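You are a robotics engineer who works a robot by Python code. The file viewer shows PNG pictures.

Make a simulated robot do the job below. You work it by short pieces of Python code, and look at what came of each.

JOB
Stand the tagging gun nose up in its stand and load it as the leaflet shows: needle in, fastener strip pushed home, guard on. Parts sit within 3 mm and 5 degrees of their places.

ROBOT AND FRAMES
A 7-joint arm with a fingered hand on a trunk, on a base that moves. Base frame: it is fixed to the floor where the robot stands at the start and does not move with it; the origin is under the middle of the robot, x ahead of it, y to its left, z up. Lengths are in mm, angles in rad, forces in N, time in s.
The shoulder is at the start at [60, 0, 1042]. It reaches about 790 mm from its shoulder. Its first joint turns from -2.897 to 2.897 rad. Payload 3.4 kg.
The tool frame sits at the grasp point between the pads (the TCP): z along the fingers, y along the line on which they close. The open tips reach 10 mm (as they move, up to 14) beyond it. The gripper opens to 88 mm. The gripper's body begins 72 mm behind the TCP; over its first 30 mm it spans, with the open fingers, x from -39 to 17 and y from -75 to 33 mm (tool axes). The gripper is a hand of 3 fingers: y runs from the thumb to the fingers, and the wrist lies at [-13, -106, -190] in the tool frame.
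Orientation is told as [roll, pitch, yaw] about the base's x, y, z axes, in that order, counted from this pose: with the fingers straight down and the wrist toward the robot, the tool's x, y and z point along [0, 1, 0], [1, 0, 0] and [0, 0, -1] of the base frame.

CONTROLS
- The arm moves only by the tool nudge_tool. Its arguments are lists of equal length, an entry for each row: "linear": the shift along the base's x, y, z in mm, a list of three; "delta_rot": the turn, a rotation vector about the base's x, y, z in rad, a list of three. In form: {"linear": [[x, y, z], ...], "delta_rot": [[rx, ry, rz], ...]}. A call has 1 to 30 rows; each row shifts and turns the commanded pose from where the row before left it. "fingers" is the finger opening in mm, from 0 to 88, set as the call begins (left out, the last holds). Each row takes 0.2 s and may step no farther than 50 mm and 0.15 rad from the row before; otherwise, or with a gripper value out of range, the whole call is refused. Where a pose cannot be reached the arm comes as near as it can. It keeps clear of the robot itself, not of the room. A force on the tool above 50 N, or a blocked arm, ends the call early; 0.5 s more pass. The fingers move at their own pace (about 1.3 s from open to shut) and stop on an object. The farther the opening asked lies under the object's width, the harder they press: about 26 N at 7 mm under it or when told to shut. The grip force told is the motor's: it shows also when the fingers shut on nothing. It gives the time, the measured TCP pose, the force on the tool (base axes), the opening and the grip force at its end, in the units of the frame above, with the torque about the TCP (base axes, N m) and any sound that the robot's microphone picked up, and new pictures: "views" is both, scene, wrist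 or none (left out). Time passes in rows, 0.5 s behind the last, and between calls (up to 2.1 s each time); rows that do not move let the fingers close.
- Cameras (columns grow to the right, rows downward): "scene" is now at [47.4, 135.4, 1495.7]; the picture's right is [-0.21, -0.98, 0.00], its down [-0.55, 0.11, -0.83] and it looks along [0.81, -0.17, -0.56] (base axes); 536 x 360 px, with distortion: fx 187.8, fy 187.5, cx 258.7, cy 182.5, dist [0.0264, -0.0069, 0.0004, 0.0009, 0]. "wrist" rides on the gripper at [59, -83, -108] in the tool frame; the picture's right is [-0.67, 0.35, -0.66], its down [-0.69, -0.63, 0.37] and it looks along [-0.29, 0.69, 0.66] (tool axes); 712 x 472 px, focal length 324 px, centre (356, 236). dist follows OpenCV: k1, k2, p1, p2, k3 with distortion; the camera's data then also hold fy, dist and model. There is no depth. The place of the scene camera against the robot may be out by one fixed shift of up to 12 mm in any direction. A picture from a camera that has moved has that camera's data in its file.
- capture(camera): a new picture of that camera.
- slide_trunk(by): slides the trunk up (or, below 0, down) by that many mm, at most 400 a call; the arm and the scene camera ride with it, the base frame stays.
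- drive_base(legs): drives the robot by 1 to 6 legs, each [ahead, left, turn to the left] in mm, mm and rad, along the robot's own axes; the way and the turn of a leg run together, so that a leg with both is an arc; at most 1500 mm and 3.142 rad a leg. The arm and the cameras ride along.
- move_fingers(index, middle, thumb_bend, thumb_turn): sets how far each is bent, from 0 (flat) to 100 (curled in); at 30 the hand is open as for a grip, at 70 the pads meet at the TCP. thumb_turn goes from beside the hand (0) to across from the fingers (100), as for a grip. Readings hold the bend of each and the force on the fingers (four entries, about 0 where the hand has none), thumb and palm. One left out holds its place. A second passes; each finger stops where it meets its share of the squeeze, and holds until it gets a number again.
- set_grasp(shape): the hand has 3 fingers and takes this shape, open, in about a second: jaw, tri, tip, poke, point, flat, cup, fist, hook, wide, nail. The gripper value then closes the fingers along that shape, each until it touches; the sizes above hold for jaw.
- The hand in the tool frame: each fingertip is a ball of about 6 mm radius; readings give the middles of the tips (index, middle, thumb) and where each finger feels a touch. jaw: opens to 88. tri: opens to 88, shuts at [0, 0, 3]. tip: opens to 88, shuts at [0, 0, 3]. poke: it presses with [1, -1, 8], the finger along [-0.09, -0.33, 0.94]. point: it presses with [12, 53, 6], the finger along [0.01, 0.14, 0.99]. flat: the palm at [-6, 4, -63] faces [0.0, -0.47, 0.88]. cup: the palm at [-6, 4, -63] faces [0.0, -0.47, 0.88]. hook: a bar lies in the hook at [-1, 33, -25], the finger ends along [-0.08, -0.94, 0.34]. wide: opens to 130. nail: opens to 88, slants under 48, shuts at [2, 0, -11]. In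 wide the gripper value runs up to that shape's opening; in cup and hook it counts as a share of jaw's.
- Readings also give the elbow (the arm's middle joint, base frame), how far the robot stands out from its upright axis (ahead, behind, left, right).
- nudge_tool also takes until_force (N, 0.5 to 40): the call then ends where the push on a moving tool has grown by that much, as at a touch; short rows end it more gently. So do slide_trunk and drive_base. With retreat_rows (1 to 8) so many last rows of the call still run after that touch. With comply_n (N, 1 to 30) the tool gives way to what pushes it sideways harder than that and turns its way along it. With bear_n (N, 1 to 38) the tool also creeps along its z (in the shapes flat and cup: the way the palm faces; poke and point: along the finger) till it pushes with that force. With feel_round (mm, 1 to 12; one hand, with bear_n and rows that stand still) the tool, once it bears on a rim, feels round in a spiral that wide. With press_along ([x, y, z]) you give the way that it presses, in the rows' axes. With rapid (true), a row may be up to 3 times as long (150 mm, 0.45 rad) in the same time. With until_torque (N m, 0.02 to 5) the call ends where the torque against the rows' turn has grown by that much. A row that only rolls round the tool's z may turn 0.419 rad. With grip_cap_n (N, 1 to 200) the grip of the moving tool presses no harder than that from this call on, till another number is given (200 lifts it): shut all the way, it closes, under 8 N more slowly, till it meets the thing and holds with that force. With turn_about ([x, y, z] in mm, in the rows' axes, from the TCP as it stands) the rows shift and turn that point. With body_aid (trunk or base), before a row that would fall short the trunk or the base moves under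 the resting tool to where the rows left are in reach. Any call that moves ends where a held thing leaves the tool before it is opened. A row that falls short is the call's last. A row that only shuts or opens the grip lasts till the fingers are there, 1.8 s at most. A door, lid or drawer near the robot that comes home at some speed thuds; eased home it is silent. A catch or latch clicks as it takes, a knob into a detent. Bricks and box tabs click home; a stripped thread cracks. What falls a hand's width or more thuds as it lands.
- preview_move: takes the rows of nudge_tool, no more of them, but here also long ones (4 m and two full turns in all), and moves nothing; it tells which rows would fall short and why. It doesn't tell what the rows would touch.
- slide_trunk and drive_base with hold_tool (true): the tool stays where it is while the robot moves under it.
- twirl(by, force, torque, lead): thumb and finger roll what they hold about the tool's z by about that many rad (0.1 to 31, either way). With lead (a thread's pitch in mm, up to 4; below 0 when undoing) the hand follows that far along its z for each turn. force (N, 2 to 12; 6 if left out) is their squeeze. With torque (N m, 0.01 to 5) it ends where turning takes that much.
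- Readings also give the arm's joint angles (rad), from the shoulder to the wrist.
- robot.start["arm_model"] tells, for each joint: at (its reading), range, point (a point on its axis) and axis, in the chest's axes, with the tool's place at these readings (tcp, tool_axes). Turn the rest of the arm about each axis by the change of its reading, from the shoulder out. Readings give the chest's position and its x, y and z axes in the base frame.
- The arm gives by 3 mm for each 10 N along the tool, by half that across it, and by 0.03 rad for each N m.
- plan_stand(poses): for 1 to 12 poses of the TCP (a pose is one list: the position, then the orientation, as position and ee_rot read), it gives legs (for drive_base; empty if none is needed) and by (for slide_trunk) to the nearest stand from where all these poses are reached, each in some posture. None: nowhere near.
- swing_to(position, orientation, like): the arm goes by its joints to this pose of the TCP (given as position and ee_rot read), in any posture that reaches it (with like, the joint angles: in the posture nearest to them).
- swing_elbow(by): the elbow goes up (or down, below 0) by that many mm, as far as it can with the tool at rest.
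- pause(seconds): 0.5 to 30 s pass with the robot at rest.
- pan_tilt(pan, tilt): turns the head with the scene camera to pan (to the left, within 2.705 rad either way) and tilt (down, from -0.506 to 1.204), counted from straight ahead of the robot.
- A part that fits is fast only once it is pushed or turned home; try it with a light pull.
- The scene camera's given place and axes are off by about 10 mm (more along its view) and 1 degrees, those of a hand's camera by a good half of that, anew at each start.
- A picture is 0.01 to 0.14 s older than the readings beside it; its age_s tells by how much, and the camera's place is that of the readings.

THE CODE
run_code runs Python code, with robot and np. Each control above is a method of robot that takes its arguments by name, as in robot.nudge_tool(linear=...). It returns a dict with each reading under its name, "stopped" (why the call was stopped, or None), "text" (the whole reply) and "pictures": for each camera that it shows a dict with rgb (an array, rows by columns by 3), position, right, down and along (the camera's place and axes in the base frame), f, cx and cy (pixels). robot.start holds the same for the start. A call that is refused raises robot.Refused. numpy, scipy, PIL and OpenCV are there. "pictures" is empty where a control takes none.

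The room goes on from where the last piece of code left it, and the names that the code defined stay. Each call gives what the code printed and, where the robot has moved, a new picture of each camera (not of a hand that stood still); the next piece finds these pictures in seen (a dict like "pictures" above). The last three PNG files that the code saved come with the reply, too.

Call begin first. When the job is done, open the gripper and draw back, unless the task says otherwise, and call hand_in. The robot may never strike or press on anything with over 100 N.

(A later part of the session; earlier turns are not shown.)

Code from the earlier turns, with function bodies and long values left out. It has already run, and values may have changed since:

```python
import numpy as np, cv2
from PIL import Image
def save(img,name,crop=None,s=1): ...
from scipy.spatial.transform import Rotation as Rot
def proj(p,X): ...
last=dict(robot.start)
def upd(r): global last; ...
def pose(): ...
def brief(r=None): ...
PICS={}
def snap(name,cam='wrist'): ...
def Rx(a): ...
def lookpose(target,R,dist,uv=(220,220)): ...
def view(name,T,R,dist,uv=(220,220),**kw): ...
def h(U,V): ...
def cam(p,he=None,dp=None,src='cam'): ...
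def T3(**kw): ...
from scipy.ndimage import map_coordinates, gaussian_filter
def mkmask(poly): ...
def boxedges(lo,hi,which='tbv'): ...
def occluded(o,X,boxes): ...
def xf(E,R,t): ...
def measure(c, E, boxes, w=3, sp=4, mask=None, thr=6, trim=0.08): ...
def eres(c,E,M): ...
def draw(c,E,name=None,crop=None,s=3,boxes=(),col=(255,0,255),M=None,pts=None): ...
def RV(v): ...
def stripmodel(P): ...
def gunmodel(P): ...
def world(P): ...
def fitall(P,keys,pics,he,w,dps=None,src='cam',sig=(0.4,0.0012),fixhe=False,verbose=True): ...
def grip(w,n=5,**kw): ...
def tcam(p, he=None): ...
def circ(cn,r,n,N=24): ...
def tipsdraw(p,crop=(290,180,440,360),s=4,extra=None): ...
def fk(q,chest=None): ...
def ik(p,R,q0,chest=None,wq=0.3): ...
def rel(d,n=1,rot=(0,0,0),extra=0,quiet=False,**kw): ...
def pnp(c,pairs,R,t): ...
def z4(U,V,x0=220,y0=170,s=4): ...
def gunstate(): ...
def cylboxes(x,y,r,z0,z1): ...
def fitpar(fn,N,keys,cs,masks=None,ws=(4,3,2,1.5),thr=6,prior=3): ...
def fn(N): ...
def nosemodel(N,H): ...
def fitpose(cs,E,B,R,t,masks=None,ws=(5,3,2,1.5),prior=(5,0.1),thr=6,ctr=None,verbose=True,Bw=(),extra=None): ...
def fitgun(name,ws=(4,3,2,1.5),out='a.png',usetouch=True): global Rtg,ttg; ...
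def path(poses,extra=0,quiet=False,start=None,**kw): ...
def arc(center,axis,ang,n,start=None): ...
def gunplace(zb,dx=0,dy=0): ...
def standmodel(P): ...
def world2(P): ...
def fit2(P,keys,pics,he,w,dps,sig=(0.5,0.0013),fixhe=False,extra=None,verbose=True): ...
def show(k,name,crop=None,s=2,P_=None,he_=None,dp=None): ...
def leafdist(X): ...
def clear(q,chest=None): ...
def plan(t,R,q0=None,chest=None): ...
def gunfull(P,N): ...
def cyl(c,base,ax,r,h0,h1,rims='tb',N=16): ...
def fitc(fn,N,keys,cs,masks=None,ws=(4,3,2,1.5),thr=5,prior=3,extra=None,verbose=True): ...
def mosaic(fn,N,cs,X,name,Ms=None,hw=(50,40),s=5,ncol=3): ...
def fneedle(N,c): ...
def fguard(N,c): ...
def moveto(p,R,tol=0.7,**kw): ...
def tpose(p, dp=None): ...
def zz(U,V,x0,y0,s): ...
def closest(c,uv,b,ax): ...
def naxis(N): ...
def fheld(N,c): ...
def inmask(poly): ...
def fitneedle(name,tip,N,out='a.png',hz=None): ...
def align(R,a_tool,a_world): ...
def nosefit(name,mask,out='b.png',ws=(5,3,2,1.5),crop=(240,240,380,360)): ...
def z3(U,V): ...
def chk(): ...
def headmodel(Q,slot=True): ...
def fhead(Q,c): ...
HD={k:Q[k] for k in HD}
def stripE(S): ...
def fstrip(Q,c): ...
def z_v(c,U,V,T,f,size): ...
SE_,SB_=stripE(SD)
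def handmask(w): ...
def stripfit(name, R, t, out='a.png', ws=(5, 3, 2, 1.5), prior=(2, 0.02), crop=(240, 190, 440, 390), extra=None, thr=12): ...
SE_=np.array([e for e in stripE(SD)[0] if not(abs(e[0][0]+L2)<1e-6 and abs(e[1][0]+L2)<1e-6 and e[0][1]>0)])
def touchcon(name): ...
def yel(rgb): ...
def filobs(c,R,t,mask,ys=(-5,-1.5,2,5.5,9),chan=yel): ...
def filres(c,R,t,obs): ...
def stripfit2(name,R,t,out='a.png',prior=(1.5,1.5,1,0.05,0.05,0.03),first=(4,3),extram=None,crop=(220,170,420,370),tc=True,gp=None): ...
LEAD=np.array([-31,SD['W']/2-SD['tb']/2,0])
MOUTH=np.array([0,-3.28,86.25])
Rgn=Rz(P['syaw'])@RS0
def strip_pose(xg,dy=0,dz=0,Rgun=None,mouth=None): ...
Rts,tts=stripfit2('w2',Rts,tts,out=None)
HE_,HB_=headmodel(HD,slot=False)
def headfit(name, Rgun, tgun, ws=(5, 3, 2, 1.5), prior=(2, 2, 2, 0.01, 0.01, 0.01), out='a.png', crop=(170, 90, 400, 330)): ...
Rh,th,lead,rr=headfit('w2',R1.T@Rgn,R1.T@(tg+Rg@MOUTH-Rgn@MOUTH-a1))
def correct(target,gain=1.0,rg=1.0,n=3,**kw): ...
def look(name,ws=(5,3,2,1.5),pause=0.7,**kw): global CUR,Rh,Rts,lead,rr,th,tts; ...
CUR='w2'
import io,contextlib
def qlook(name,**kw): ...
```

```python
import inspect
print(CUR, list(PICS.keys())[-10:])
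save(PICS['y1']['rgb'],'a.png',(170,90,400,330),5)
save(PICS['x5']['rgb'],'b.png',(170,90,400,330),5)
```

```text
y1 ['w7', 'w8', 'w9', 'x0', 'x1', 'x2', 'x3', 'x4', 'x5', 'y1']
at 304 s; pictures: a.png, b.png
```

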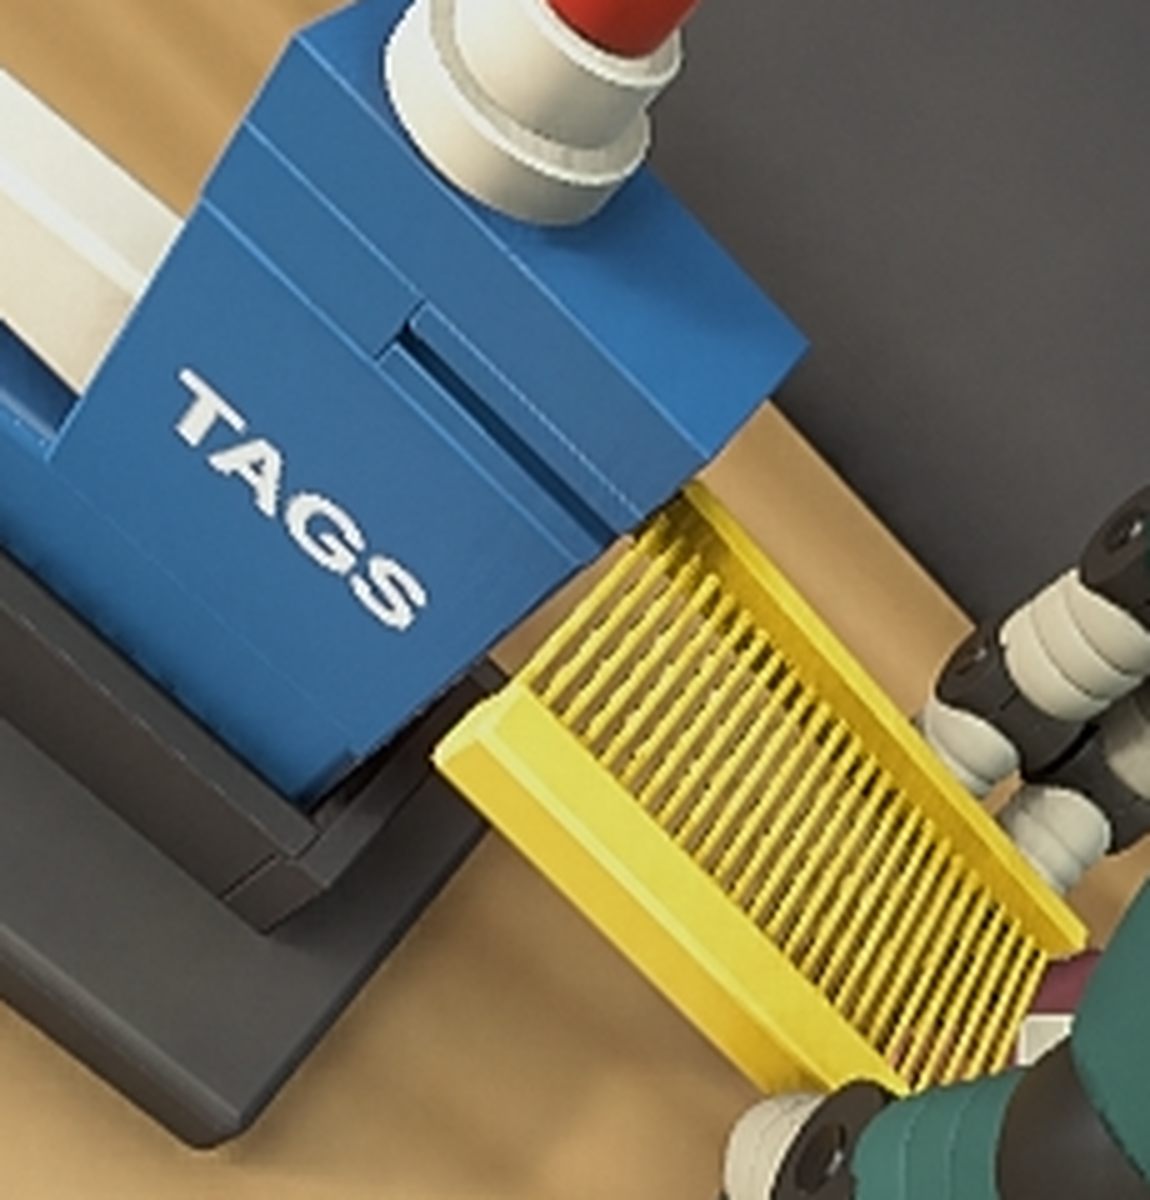

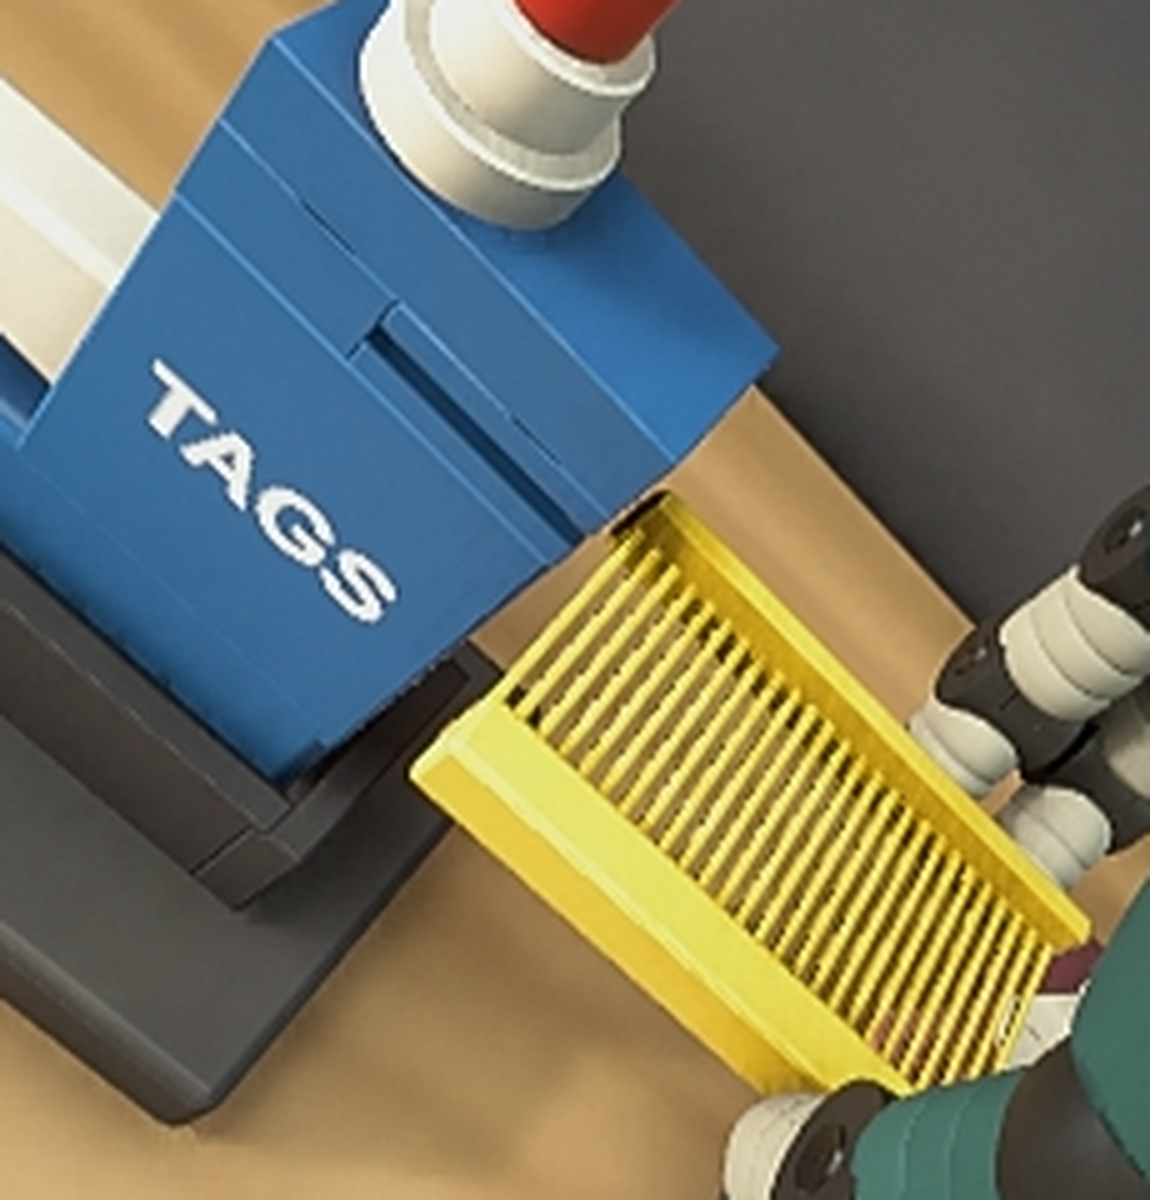

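```python
np.set_printoptions(suppress=True,precision=2,linewidth=160)
print('SB',SB_);print('SE',SE_.reshape(-1,6));print('HB',HB_);print('HE',HE_.reshape(-1,6));print(HD,LEAD,MOUTH)
print(Rts,tts,Rh,th)
```

```text
SB [((np.float64(-30.985235896404212), np.float64(15.761241216907568), np.float64(-4.603498972284508)), (np.float64(30.985235896404212), np.float64(18.729553048993488), np.float64(4.603498972284508))), ((np.float64(-30.985235896404212), np.float64(-18.729553048993488), np.float64(-3.470979115495657)), (np.float64(30.985235896404212), np.float64(-12.053438096408307), np.float64(3.470979115495657))), ((np.float64(-30.485235896404212), np.float64(-18.729553048993488), -0.9), (np.float64(30.485235896404212), np.float64(18.729553048993488), 0.9))]
SE [[-30.99  15.76   4.6   30.99  15.76   4.6 ]
 [ 30.99  15.76   4.6   30.99  18.73   4.6 ]
 [ 30.99  15.76  -4.6   30.99  15.76   4.6 ]
 [ 30.99  18.73   4.6  -30.99  18.73   4.6 ]
 [ 30.99  18.73  -4.6   30.99  18.73   4.6 ]
 [-30.99  18.73  -4.6   30.99  18.73  -4.6 ]
 [-30.99 -18.73   3.47  30.99 -18.73   3.47]
 [-30.99 -18.73  -3.47 -30.99 -18.73   3.47]
 [ 30.99 -18.73   3.47  30.99 -12.05   3.47]
 [ 30.99 -18.73  -3.47  30.99 -18.73   3.47]
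 [ 30.99 -12.05   3.47 -30.99 -12.05   3.47]
 [ 30.99 -12.05  -3.47  30.99 -12.05   3.47]
 [-30.99 -12.05   3.47 -30.99 -18.73   3.47]
 [-30.99 -12.05  -3.47 -30.99 -12.05   3.47]
 [-30.99 -18.73  -3.47  30.99 -18.73  -3.47]
 [-30.99 -18.73  -3.47 -30.99 -12.05  -3.47]]
HB [((np.float64(-45.211352179389245), -10.5, 80.7), (0, np.float64(11.240791890264367), 102.0)), ((np.float64(-45.211352179389245), -10.5, 0), (0, np.float64(10.496588070099225), 80.7)), ((-112, -6, 36), (np.float64(-45.211352179389245), 6, 55)), ((np.float64(-41.15536652964616), np.float64(-3.370871618064789), 102.0), (np.float64(-22.019366529646156), np.float64(4.533128381935212), 109.4)), ((np.float64(-35.53936652964616), np.float64(-8.98687161806479), 102.0), (np.float64(-27.635366529646156), np.float64(10.149128381935213), 109.4)), ((np.float64(-38.867366529646155), np.float64(-6.698871618064787), 102.0), (np.float64(-24.30736652964616), np.float64(7.861128381935211), 109.4)), ((np.float64(-39.22336652964616), np.float64(-2.572871618064789), 102.0), (np.float64(-23.951366529646158), np.float64(3.735128381935212), 118.0)), ((np.float64(-34.74136652964616), np.float64(-7.054871618064789), 102.0), (np.float64(-28.433366529646158), np.float64(8.217128381935213), 118.0)), ((np.float64(-37.397366529646156), np.float64(-5.2288716180647885), 102.0), (np.float64(-25.77736652964616), np.float64(6.3911283819352125), 118.0)), ((np.float64(-37.38336652964616), np.float64(-1.8128716180647886), 102.0), (np.float64(-25.791366529646158), np.float64(2.9751283819352117), 129.0)), ((np.float64(-33.98136652964616), np.float64(-5.214871618064788), 102.0), (np.float64(-29.193366529646156), np.float64(6.377128381935212), 129.0)), ((np.float64(-35.99736652964616), np.float64(-3.8288716180647877), 102.0), (np.float64(-27.177366529646157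), np.float64(4.991128381935211), 129.0))]
HE [[-45.21 -10.5  102.     0.   -10.5  102.  ]
 [-45.21 -10.5   81.7  -45.21 -10.5  102.  ]
 [  0.   -10.5  102.     0.    11.24 102.  ]
 [  0.   -10.5   81.7    0.   -10.5  102.  ]
 [  0.    11.24 102.   -45.21  11.24 102.  ]
 [  0.    11.24  81.7    0.    11.24 102.  ]
 [-45.21  11.24 102.   -45.21 -10.5  102.  ]
 [-45.21  11.24  81.7  -45.21  11.24 102.  ]
 [-45.21 -10.5   36.   -45.21 -10.5   79.7 ]
 [  0.   -10.5   36.     0.   -10.5   79.7 ]
 [  0.    10.5   36.     0.    10.5   79.7 ]
 [-45.21  10.5   36.   -45.21  10.5   79.7 ]
 [-25.82 -10.5   85.2    0.   -10.5   85.2 ]
 [-25.82 -10.5   87.71   0.   -10.5   87.71]
 [-25.82 -10.5   85.2  -25.82 -10.5   87.71]]
{'f': -10.5, 'b': np.float64(11.240791890264367), 'b2': np.float64(10.496588070099225), 'w': np.float64(45.211352179389245), 'H': 102.0, 's1': np.float64(85.2014694147131), 's2': np.float64(87.70776072690796), 't1': np.float64(-5.185207485138528), 't2': np.float64(-1.2500119372409082), 'u1': 80.7, 'u2': np.float64(91.11934613758537), 'sl': np.float64(25.824806014749374)} [-31.    17.25   0.  ] [ 0.   -3.28 86.25]
[[-1.   -0.03 -0.04]
 [-0.04  0.99  0.09]
 [ 0.04  0.09 -0.99]] [15.21  0.65  2.69] [[-1.   -0.   -0.02]
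 [-0.    1.    0.  ]
 [ 0.02  0.   -1.  ]] [46.48 20.99 86.09]
at 304 s; pictures: none, as the robot has not moved
```

```python
c=tcam(PICS['y1'])
Z=lambda U,V:zz(U,V,170,90,5)
pairs=[((-45.21,-10.5,102),Z(298,35)),((0,-10.5,102),Z(705,462)),((0,11.24,102),Z(808,345)),((-25.82,-10.5,85.2),Z(397,345)),((0,-10.5,85.2),Z(603,553)),((-45.21,-10.5,55),Z(47,455))]
Rh,th=pnp(c,pairs[:5],Rh,th);print(th,Rot.from_matrix(Rh@np.diag([-1,1,-1])).as_rotvec()*57.3)
Rh=np.diag([-1.,1,-1])@RV([0,0.02,0])
from scipy.optimize import least_squares
s=least_squares(lambda x:np.r_[(proj(c,np.array([a for a,b in pairs[:5]])@(RV(x[3:])@Rh).T+x[:3])-np.array([b for a,b in pairs[:5]])).ravel(),x[3:]/0.02],np.r_[th,0,0,0]);th=s.x[:3];Rh=RV(s.x[3:])@Rh;print(th,s.fun)
m=np.ones((472,712),np.uint8)
hull=cv2.convexHull(proj(c,xf(np.array(boxedges((-46,-10.5,30),(1,11.5,102))),Rh,th).reshape(-1,3)).astype(np.int32));cv2.fillConvexPoly(m,hull,0)
gp=np.array([47.2,17.9,2.4])+np.diag([-1,1,-1])@np.array([46.5,-17.25,0])
res=[]
for ang in [0,0.04,0.08,0.12]:
    R=np.diag([-1.,1,-1])@RV([0,ang,0]);t=gp-R@[15.5,0,0]
    res.append(stripfit2('y1',R,t,out=None,extram=m))
```

```text
pnp rms 0.53
[45.89 19.75 86.47] [ 1.11 -0.95  1.13]
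[48.18 21.38 86.71] [-0.    0.65  0.42  0.55  0.2   0.48 -0.88 -1.17  0.28 -0.6   0.24 -0.65  0.  ]
n 141 mad 0.17 shift [ 0.04 -0.07 -0.06] rot deg [ 0.06  0.14 -0.06] sd [0.12 0.24 0.2 ] [0.32 0.3  0.2 ]
y1 fil n 30 sd 0.062 grip [-0.09 -0.1   3.11] lead [45.78 18.75  2.78] rot deg [5.52 2.57 1.97]
n 158 mad 0.12 shift [-0.03 -0.02 -0.02] rot deg [ 0.01 -0.03  0.03] sd [0.12 0.2  0.16] [0.26 0.26 0.15]
y1 fil n 27 sd 0.030 grip [0.29 0.53 2.41] lead [46.52 18.2  -0.89] rot deg [0.6  4.31 0.49]
n 158 mad 0.12 shift [-0.03 -0.02 -0.02] rot deg [ 0.01 -0.03  0.03] sd [0.12 0.2  0.16] [0.26 0.26 0.15]
y1 fil n 27 sd 0.030 grip [0.29 0.53 2.41] lead [46.52 18.2  -0.89] rot deg [0.6  4.31 0.49]
n 158 mad 0.12 shift [0.01 0.01 0.01] rot deg [ 0.01  0.05 -0.05] sd [0.12 0.2  0.16] [0.26 0.26 0.16]
y1 fil n 26 sd 0.029 grip [0.3  0.54 2.43] lead [46.53 18.19 -0.91] rot deg [0.62 4.35 0.47]
at 304 s; pictures: none, as the robot has not moved
```

```python
Rts,tts=res[2]
Rh,th,lead,rr=headfit('y1',Rh,th,ws=(3,2,1.5))
print(th, Rot.from_matrix(Rh@np.diag([-1,1,-1])).as_rotvec()*57.3)
save(PICS['y1']['rgb'],'b.png',(260,160,340,240),13)
save(PICS['x5']['rgb'],'c.png',(260,160,340,240),13)
```

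```text
n 199 mad 0.18 shift [-0.08 -0.76 -1.13] rot deg [-0.37 -0.81  0.23] sd [0.04 0.21 0.18] [0.26 0.12 0.28]
lead - mouth (gun axes) [0.97 0.44 0.2 ] strip rot vs gun deg [-0.71  4.71 -0.25]
[46.86 21.18 85.56] [-0.09 -0.41  0.24]
at 304 s; pictures: a.png, b.png, c.png
```

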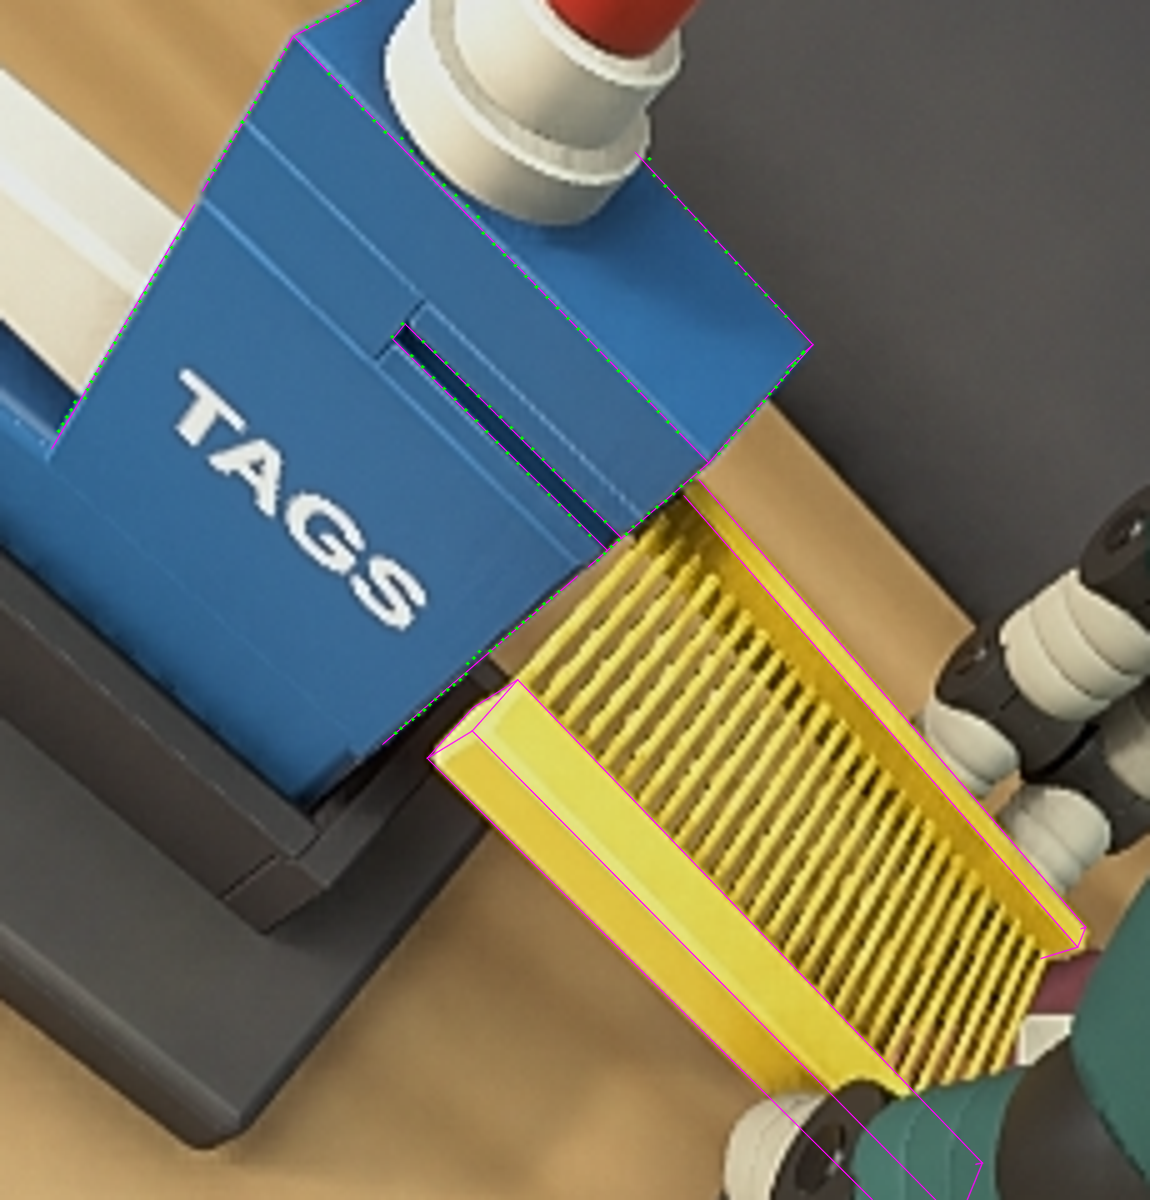

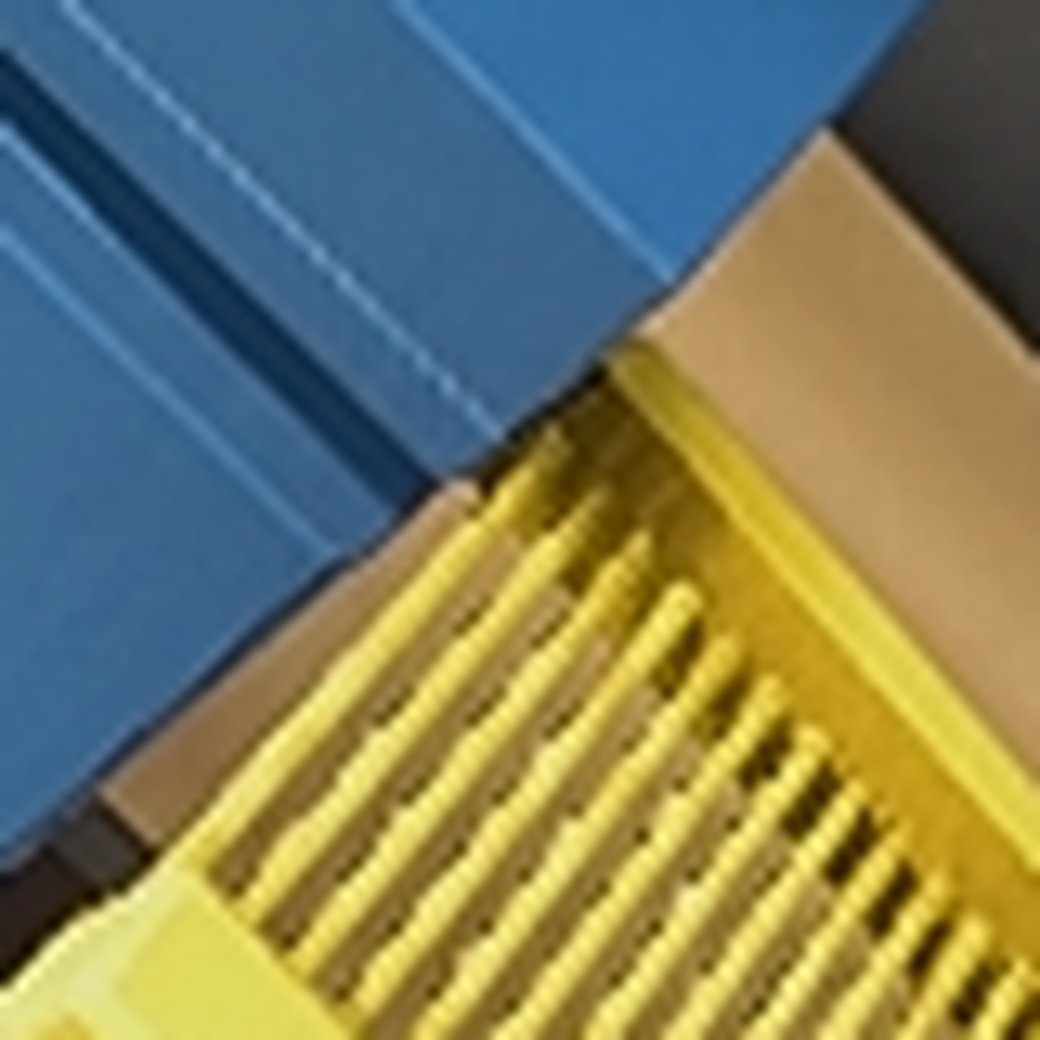

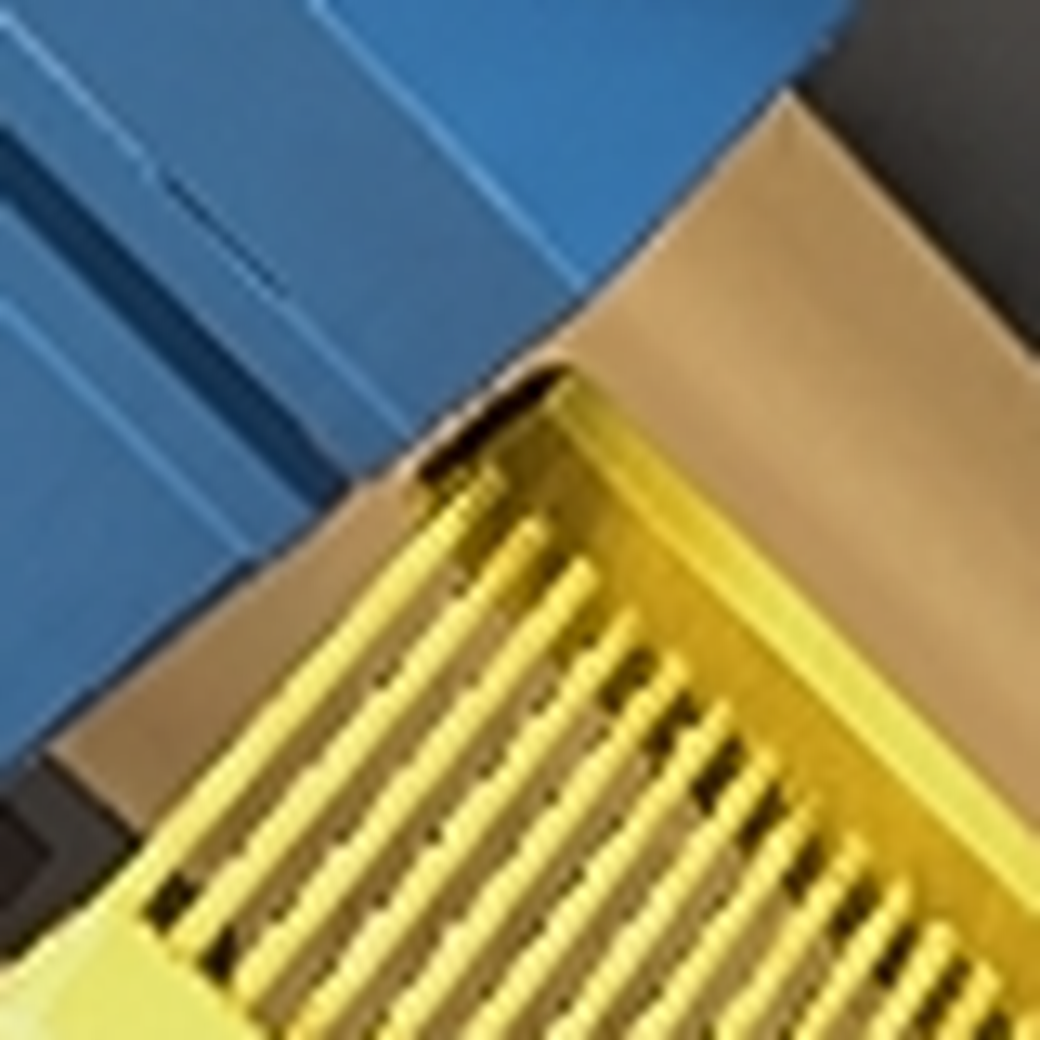

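```python
for n in ['x2','x3','x4','x5','y1']:
    p=PICS[n];a,R=tpose(p);rd=p['read']
    print(n,'cam-derived',a,'read',rd['position'],rd['ee_rot'],'F',rd['ft_force'],rd.get('ft_torque'),'t',rd.get('time'))
    print('    ',{k:rd[k] for k in rd if k in('joints','joint angles','elbow','chest','finger forces','bend','fingertips')})
print(last.keys());print(last['text'])
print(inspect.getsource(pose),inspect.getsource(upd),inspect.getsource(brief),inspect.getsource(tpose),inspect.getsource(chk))
```

```text
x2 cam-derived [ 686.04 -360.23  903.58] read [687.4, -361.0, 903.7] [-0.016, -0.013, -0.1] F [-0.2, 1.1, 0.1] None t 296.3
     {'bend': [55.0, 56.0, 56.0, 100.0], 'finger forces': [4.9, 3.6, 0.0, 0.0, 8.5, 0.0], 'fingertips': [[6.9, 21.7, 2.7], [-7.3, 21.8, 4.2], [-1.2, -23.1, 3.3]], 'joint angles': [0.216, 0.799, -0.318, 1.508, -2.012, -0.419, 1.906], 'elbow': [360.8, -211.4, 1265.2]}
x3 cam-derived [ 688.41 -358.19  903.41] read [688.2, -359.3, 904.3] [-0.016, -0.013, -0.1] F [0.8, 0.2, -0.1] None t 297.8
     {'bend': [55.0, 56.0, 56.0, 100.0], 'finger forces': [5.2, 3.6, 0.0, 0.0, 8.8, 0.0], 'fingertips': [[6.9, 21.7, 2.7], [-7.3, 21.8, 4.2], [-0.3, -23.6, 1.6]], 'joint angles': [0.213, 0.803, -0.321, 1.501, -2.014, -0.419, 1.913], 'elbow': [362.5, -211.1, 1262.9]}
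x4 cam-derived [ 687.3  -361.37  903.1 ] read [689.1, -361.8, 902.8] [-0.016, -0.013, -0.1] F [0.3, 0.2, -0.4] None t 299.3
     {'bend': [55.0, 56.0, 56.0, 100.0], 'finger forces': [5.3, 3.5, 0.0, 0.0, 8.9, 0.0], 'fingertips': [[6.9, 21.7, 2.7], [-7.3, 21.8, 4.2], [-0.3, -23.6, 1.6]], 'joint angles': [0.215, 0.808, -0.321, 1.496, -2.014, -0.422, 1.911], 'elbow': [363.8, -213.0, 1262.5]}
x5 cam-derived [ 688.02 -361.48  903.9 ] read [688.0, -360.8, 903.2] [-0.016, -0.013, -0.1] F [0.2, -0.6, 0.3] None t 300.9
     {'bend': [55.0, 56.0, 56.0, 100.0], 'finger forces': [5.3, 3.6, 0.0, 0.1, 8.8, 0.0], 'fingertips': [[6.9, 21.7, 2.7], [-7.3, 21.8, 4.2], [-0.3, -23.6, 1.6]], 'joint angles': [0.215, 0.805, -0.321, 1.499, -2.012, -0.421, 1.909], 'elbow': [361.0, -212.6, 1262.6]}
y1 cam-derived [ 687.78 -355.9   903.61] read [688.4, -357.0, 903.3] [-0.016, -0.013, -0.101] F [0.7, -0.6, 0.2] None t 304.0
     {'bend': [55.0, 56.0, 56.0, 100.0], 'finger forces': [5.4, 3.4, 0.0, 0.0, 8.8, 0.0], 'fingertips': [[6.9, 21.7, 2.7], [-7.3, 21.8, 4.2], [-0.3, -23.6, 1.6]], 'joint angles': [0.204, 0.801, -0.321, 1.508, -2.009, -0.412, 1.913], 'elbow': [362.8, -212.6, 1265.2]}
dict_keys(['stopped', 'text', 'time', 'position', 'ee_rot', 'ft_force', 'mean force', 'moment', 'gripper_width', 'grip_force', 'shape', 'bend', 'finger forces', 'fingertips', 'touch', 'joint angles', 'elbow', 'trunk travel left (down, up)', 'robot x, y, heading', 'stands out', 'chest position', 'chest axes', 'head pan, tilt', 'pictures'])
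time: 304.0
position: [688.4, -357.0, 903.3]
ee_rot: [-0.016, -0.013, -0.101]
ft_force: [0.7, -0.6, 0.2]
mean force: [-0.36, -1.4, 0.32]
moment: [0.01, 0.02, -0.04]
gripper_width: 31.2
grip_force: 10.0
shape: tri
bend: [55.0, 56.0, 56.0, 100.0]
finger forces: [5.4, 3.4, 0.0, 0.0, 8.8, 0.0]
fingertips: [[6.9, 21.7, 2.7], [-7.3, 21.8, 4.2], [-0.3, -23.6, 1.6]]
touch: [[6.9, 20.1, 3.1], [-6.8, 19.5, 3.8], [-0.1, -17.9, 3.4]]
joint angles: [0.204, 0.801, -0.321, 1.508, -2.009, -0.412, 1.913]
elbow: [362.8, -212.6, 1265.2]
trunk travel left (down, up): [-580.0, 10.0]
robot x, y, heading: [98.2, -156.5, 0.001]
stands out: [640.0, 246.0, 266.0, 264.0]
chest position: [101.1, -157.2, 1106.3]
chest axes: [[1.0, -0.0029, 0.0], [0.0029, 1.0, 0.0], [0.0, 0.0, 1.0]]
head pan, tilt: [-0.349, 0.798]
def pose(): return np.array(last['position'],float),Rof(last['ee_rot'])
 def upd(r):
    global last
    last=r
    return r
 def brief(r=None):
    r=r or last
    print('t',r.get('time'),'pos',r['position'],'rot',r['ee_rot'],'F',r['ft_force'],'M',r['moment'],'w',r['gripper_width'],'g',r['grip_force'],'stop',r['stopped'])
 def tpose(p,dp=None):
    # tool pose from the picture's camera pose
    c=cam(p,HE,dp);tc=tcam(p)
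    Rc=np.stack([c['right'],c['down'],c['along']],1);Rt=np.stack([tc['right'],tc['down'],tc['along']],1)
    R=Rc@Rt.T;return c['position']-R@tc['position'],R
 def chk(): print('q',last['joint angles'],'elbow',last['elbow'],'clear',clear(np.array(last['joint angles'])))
at 304 s; pictures: none, as the robot has not moved
```

```python
for n in ['x4','x5','y1']:
    print(n,fk(np.array(PICS[n]['read']['joint angles']))[0])
A=PICS['x5']['rgb'];B=PICS['y1']['rgb']
ga,gb=[cv2.cvtColor(x,cv2.COLOR_RGB2GRAY) for x in (A,B)]
pts=cv2.goodFeaturesToTrack(ga,250,0.01,10)
p2,st,er=cv2.calcOpticalFlowPyrLK(ga,gb,pts,None,winSize=(13,13),maxLevel=2)
S=2;im=cv2.resize(A,None,fx=S,fy=S,interpolation=cv2.INTER_CUBIC)
for a,b,s_,e in zip(pts[:,0],p2[:,0],st[:,0],er[:,0]):
    if s_ and e<12:
        cv2.circle(im,tuple((a*S).astype(int)),2,(255,0,255),-1);cv2.line(im,tuple((a*S).astype(int)),tuple(((a+4*(b-a))*S).astype(int)),(255,0,0),1)
Image.fromarray(im).save('a.png')
```

```text
x4 [ 690.52 -360.07  902.74]
x5 [ 690.26 -360.14  903.49]
y1 [ 690.85 -355.44  903.04]
at 304 s; pictures: a.png
```

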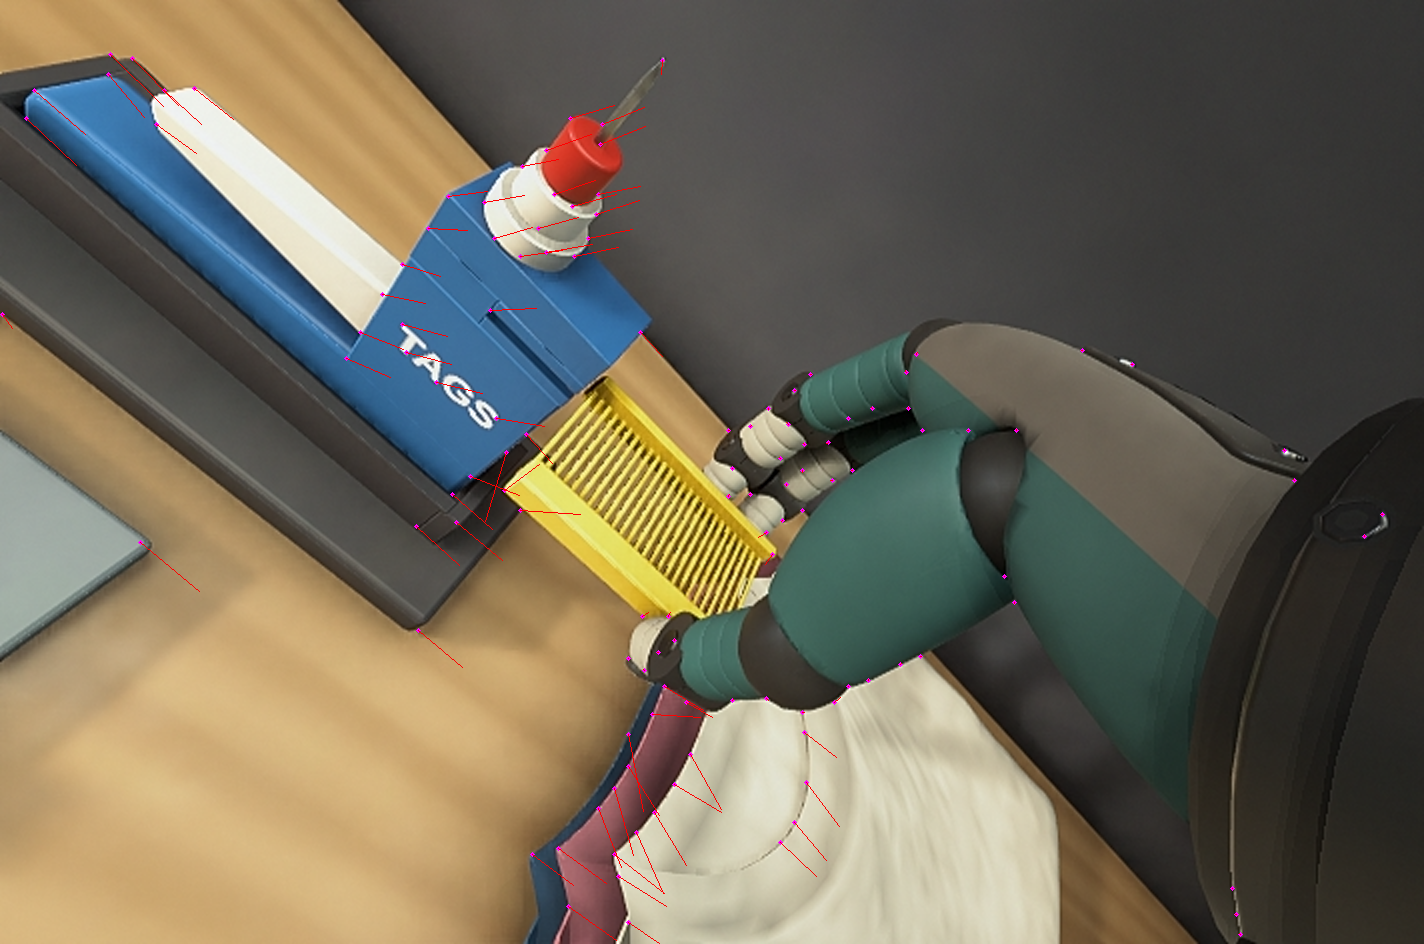

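```python
rel(Rgn@[6,0,0],n=6,extra=2)
upd(robot.pause(seconds=0.7));p=snap('y2');print(last['mean force'],last['moment'])
save(p['rgb'],'a.png',(170,90,400,330),5)
save(p['rgb'],'b.png',(250,150,330,230),13)
```

```text
t 305.6 pos [687.6, -362.8, 903.1] rot [-0.016, -0.013, -0.1] F [-0.8, 0.5, 0.0] M [0.03, 0.02, -0.01] w 31.2 g 10.2 stop None
[-0.01, -0.06, 0.04] [0.0, 0.0, -0.04]
at 306 s; pictures: scene, wrist, a.png, b.png
```

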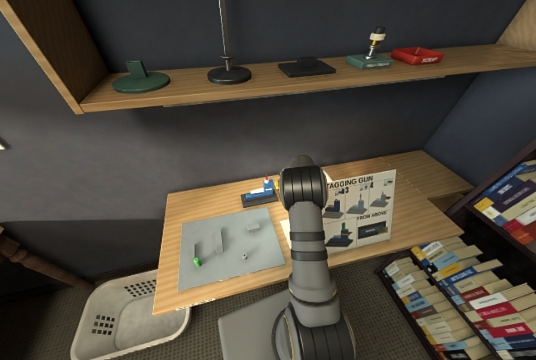

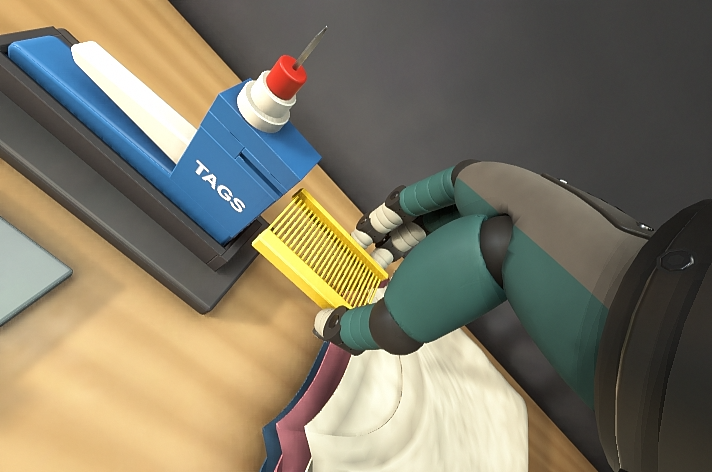

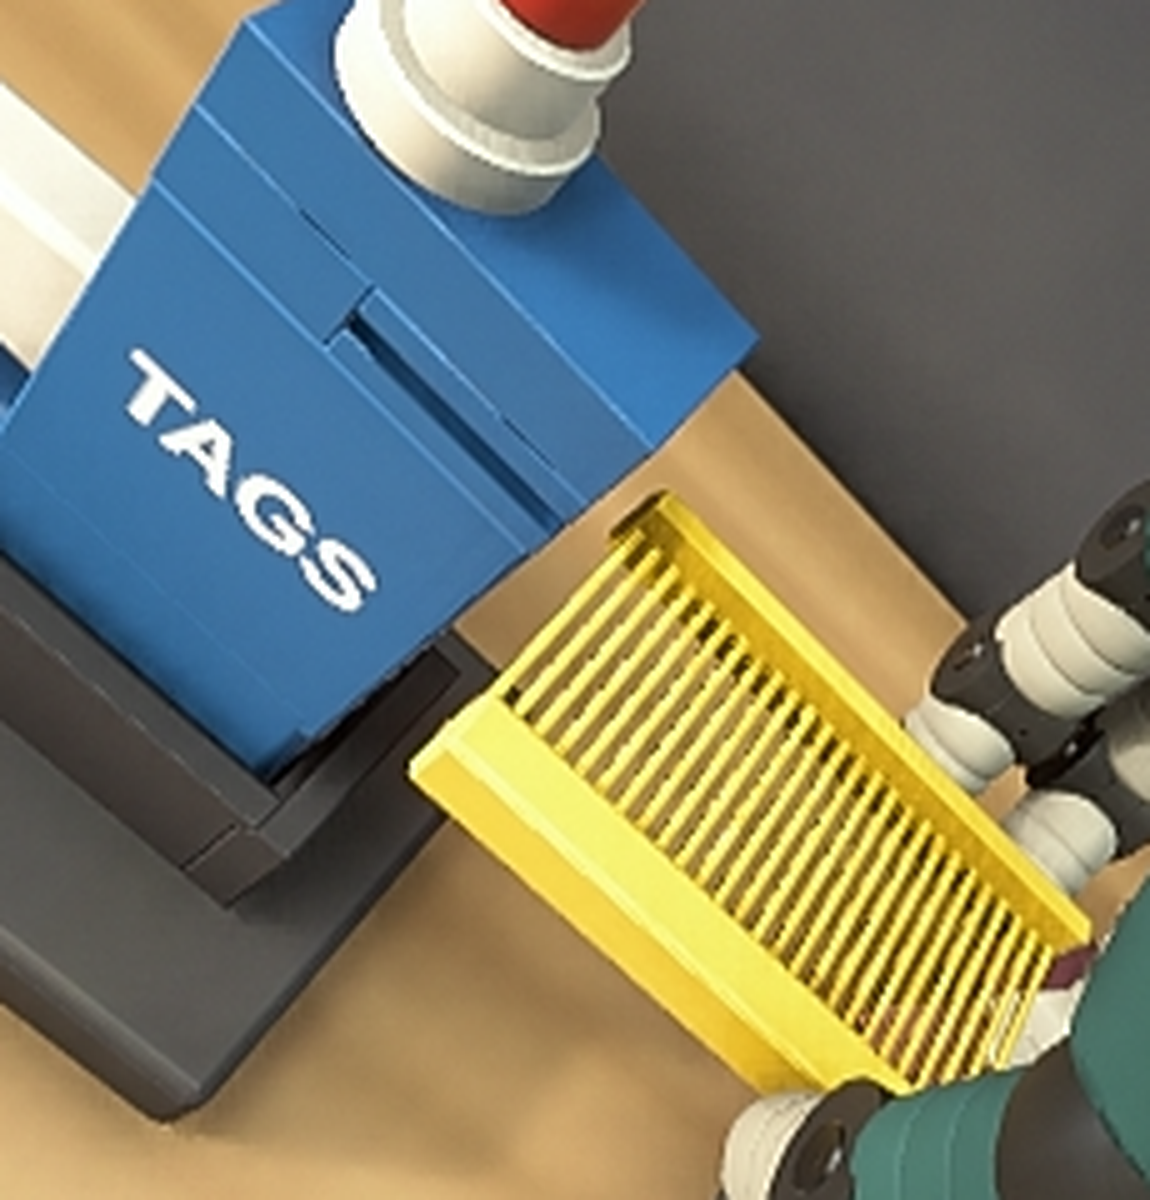

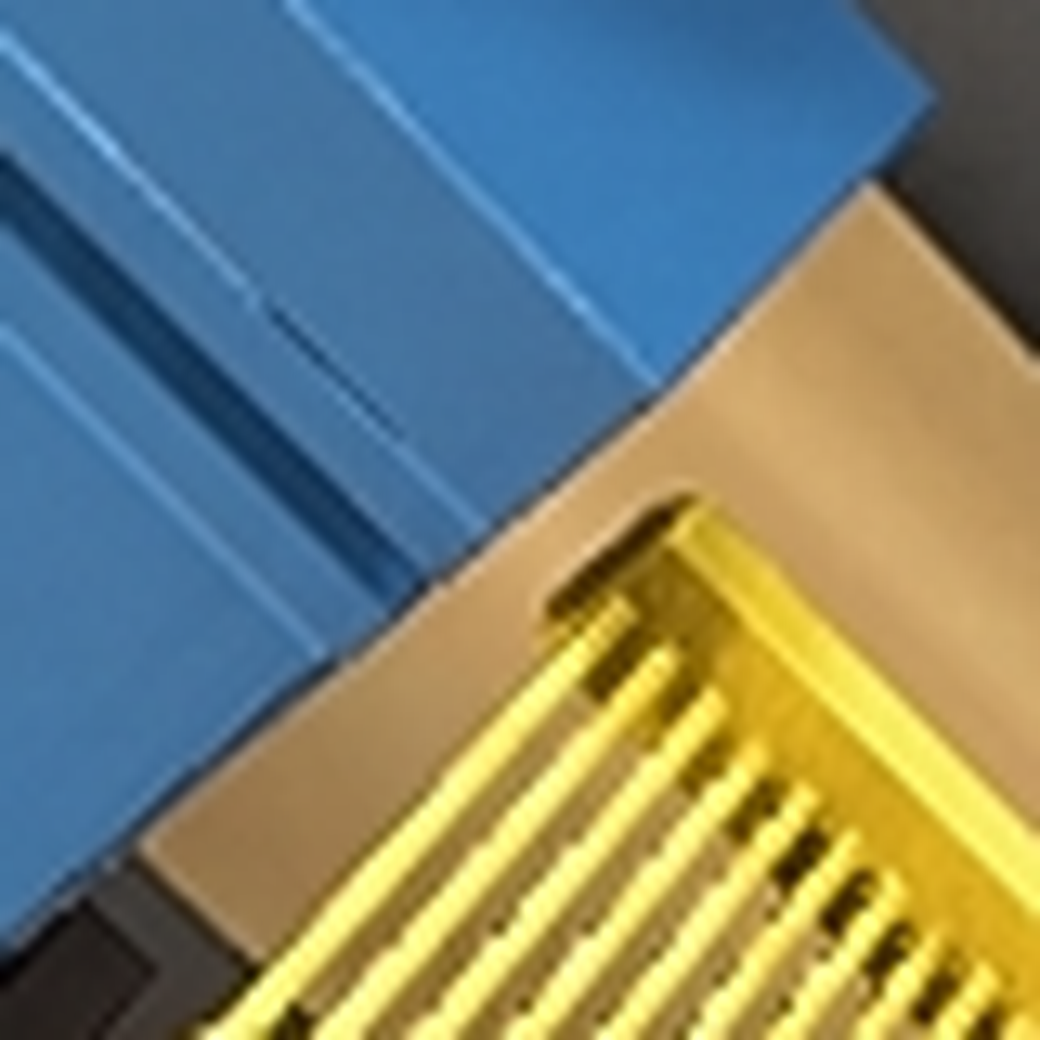

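```python
def gmask(c,Rh,th):
    m=np.ones((472,712),np.uint8)
    hull=cv2.convexHull(proj(c,xf(np.array(boxedges((-46,-10.5,30),(1,11.5,102))),Rh,th).reshape(-1,3)).astype(np.int32));cv2.fillConvexPoly(m,hull,0);return m
def hinit(name,Rh,th,span=5):
    # coarse search of the head shift by edge strength
    p=PICS[name];c=tcam(p);rgb=p['rgb'].astype(np.float32)
    b=np.clip((rgb[...,2]-rgb[...,0])/(rgb.sum(2)+30)*4,0,1);b=cv2.GaussianBlur(b,(0,0),0.8)
    g=np.hypot(cv2.Sobel(b,cv2.CV_32F,1,0),cv2.Sobel(b,cv2.CV_32F,0,1))
    E=HE_[[1,2,3,4,8,9]];s=np.linspace(0.1,0.9,12);X=(E[:,None,0]*(1-s)[None,:,None]+E[:,None,1]*s[None,:,None]).reshape(-1,3)
    best=None
    for dx in np.arange(-span,span+.1,0.5):
        for dl in np.arange(-span,span+.1,0.5):
            d=np.array([dx,dl*0.7,-dl*0.7]);px=proj(c,X@Rh.T+th+d)
            v=map_coordinates(g,[px[:,1],px[:,0]],order=1).mean()
            if best is None or v>best[0]: best=(v,d)
    return th+best[1]
def refit(name,out='a.png',angs=(0,),span=5):
    global Rts,tts,Rh,th,lead,rr,CUR
    CUR=name;c=tcam(PICS[name]);th=hinit(name,Rh,th,span);m=gmask(c,Rh,th)
    best=None;g0=tts+Rts@[15.5,0,0]
    for a in angs:
        R=Rts@RV([0,a,0]);t=g0-R@[15.5,0,0]
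        with contextlib.redirect_stdout(io.StringIO()): R,t=stripfit2(name,R,t,out=None,extram=m)
        mm=handmask(PICS[name]['read']['fingertips'])&m
        M=measure(c,xf(SE_,R,t),[(R,t,lo,hi) for lo,hi in SB_],1.5,sp=3,mask=mm,thr=12);r=eres(c,xf(SE_,R,t),M);sc=np.exp(-r*r/0.2).sum()
        if best is None or sc>best[0]: best=(sc,R,t)
    _,Rts,tts=best
    with contextlib.redirect_stdout(io.StringIO()): Rh,th,lead,rr=headfit(name,Rh,th,ws=(4,3,2,1.5),prior=(2,2,2,0.015,0.015,0.015),out=out)
    F=np.diag([-1,1,-1])
    print(name,'sc %.0f'%best[0],'lead in tool',tts+Rts@LEAD,'rot',Rot.from_matrix(Rts@F).as_rotvec()*57.3,'| mouth in tool',th+Rh@MOUTH,'rot',Rot.from_matrix(Rh@F).as_rotvec()*57.3,'\n   lead-mouth',lead,'rr',rr,'meanF',PICS[name]['read'].get('mean force'))
def look2(name,pause=0.7,**kw):
    global Rh,th
    a0,R0_=tpose(PICS[CUR]);Rw=R0_@Rh;tw=a0+R0_@th
    upd(robot.pause(seconds=pause));p=snap(name);a1,R1=tpose(p)
    Rh,th=R1.T@Rw,R1.T@(tw-a1)
    refit(name,**kw)
th=th+[3,0,3];Rh=RV([0,0.02,0])@Rh;th=th-(Rh@MOUTH-RV([0,-0.02,0])@Rh@MOUTH)
refit('y2',angs=(0,0.07,-0.07))
c=tcam(PICS['y2'])
draw(c,xf(np.array(boxedges(*SB_[0])),Rts,tts),'b.png',(280,176,320,216),26,[])
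c2=PICS['y2']
# orthographic views of the T-bar's near face
def face(name,R,t,o,ex,ey,W,H,s=40):
    c=tcam(PICS[name]);u,v=np.meshgrid(np.arange(W*s)/s,np.arange(H*s)/s)
    X=np.array(o)+u[...,None]*np.array(ex)+v[...,None]*np.array(ey);px=proj(c,X.reshape(-1,3)@R.T+t).reshape(H*s,W*s,2).astype(np.float32)
    im=cv2.remap(c['rgb'],px[...,0],px[...,1],cv2.INTER_CUBIC)
    for k in range(W): im[::8,k*s]=(255,0,255)
    for k in range(H): im[k*s,::8]=(255,0,255)
    return im
Image.fromarray(face('y2',Rts,tts,(-36,15.76,10),(1,0,0),(0,0,-1),16,20,50)).save('c.png')
```

```text
y2 sc 134 lead in tool [47.15 18.33  2.99] rot [ 0.24 -0.28  0.5 ] | mouth in tool [51.43 17.39  2.93] rot [-0.15  0.85  0.5 ] 
   lead-mouth [4.27 0.98 0.  ] rr [-0.39 -1.13  0.  ] meanF [-0.01, -0.06, 0.04]
at 306 s; pictures: a.png, b.png, c.png
```

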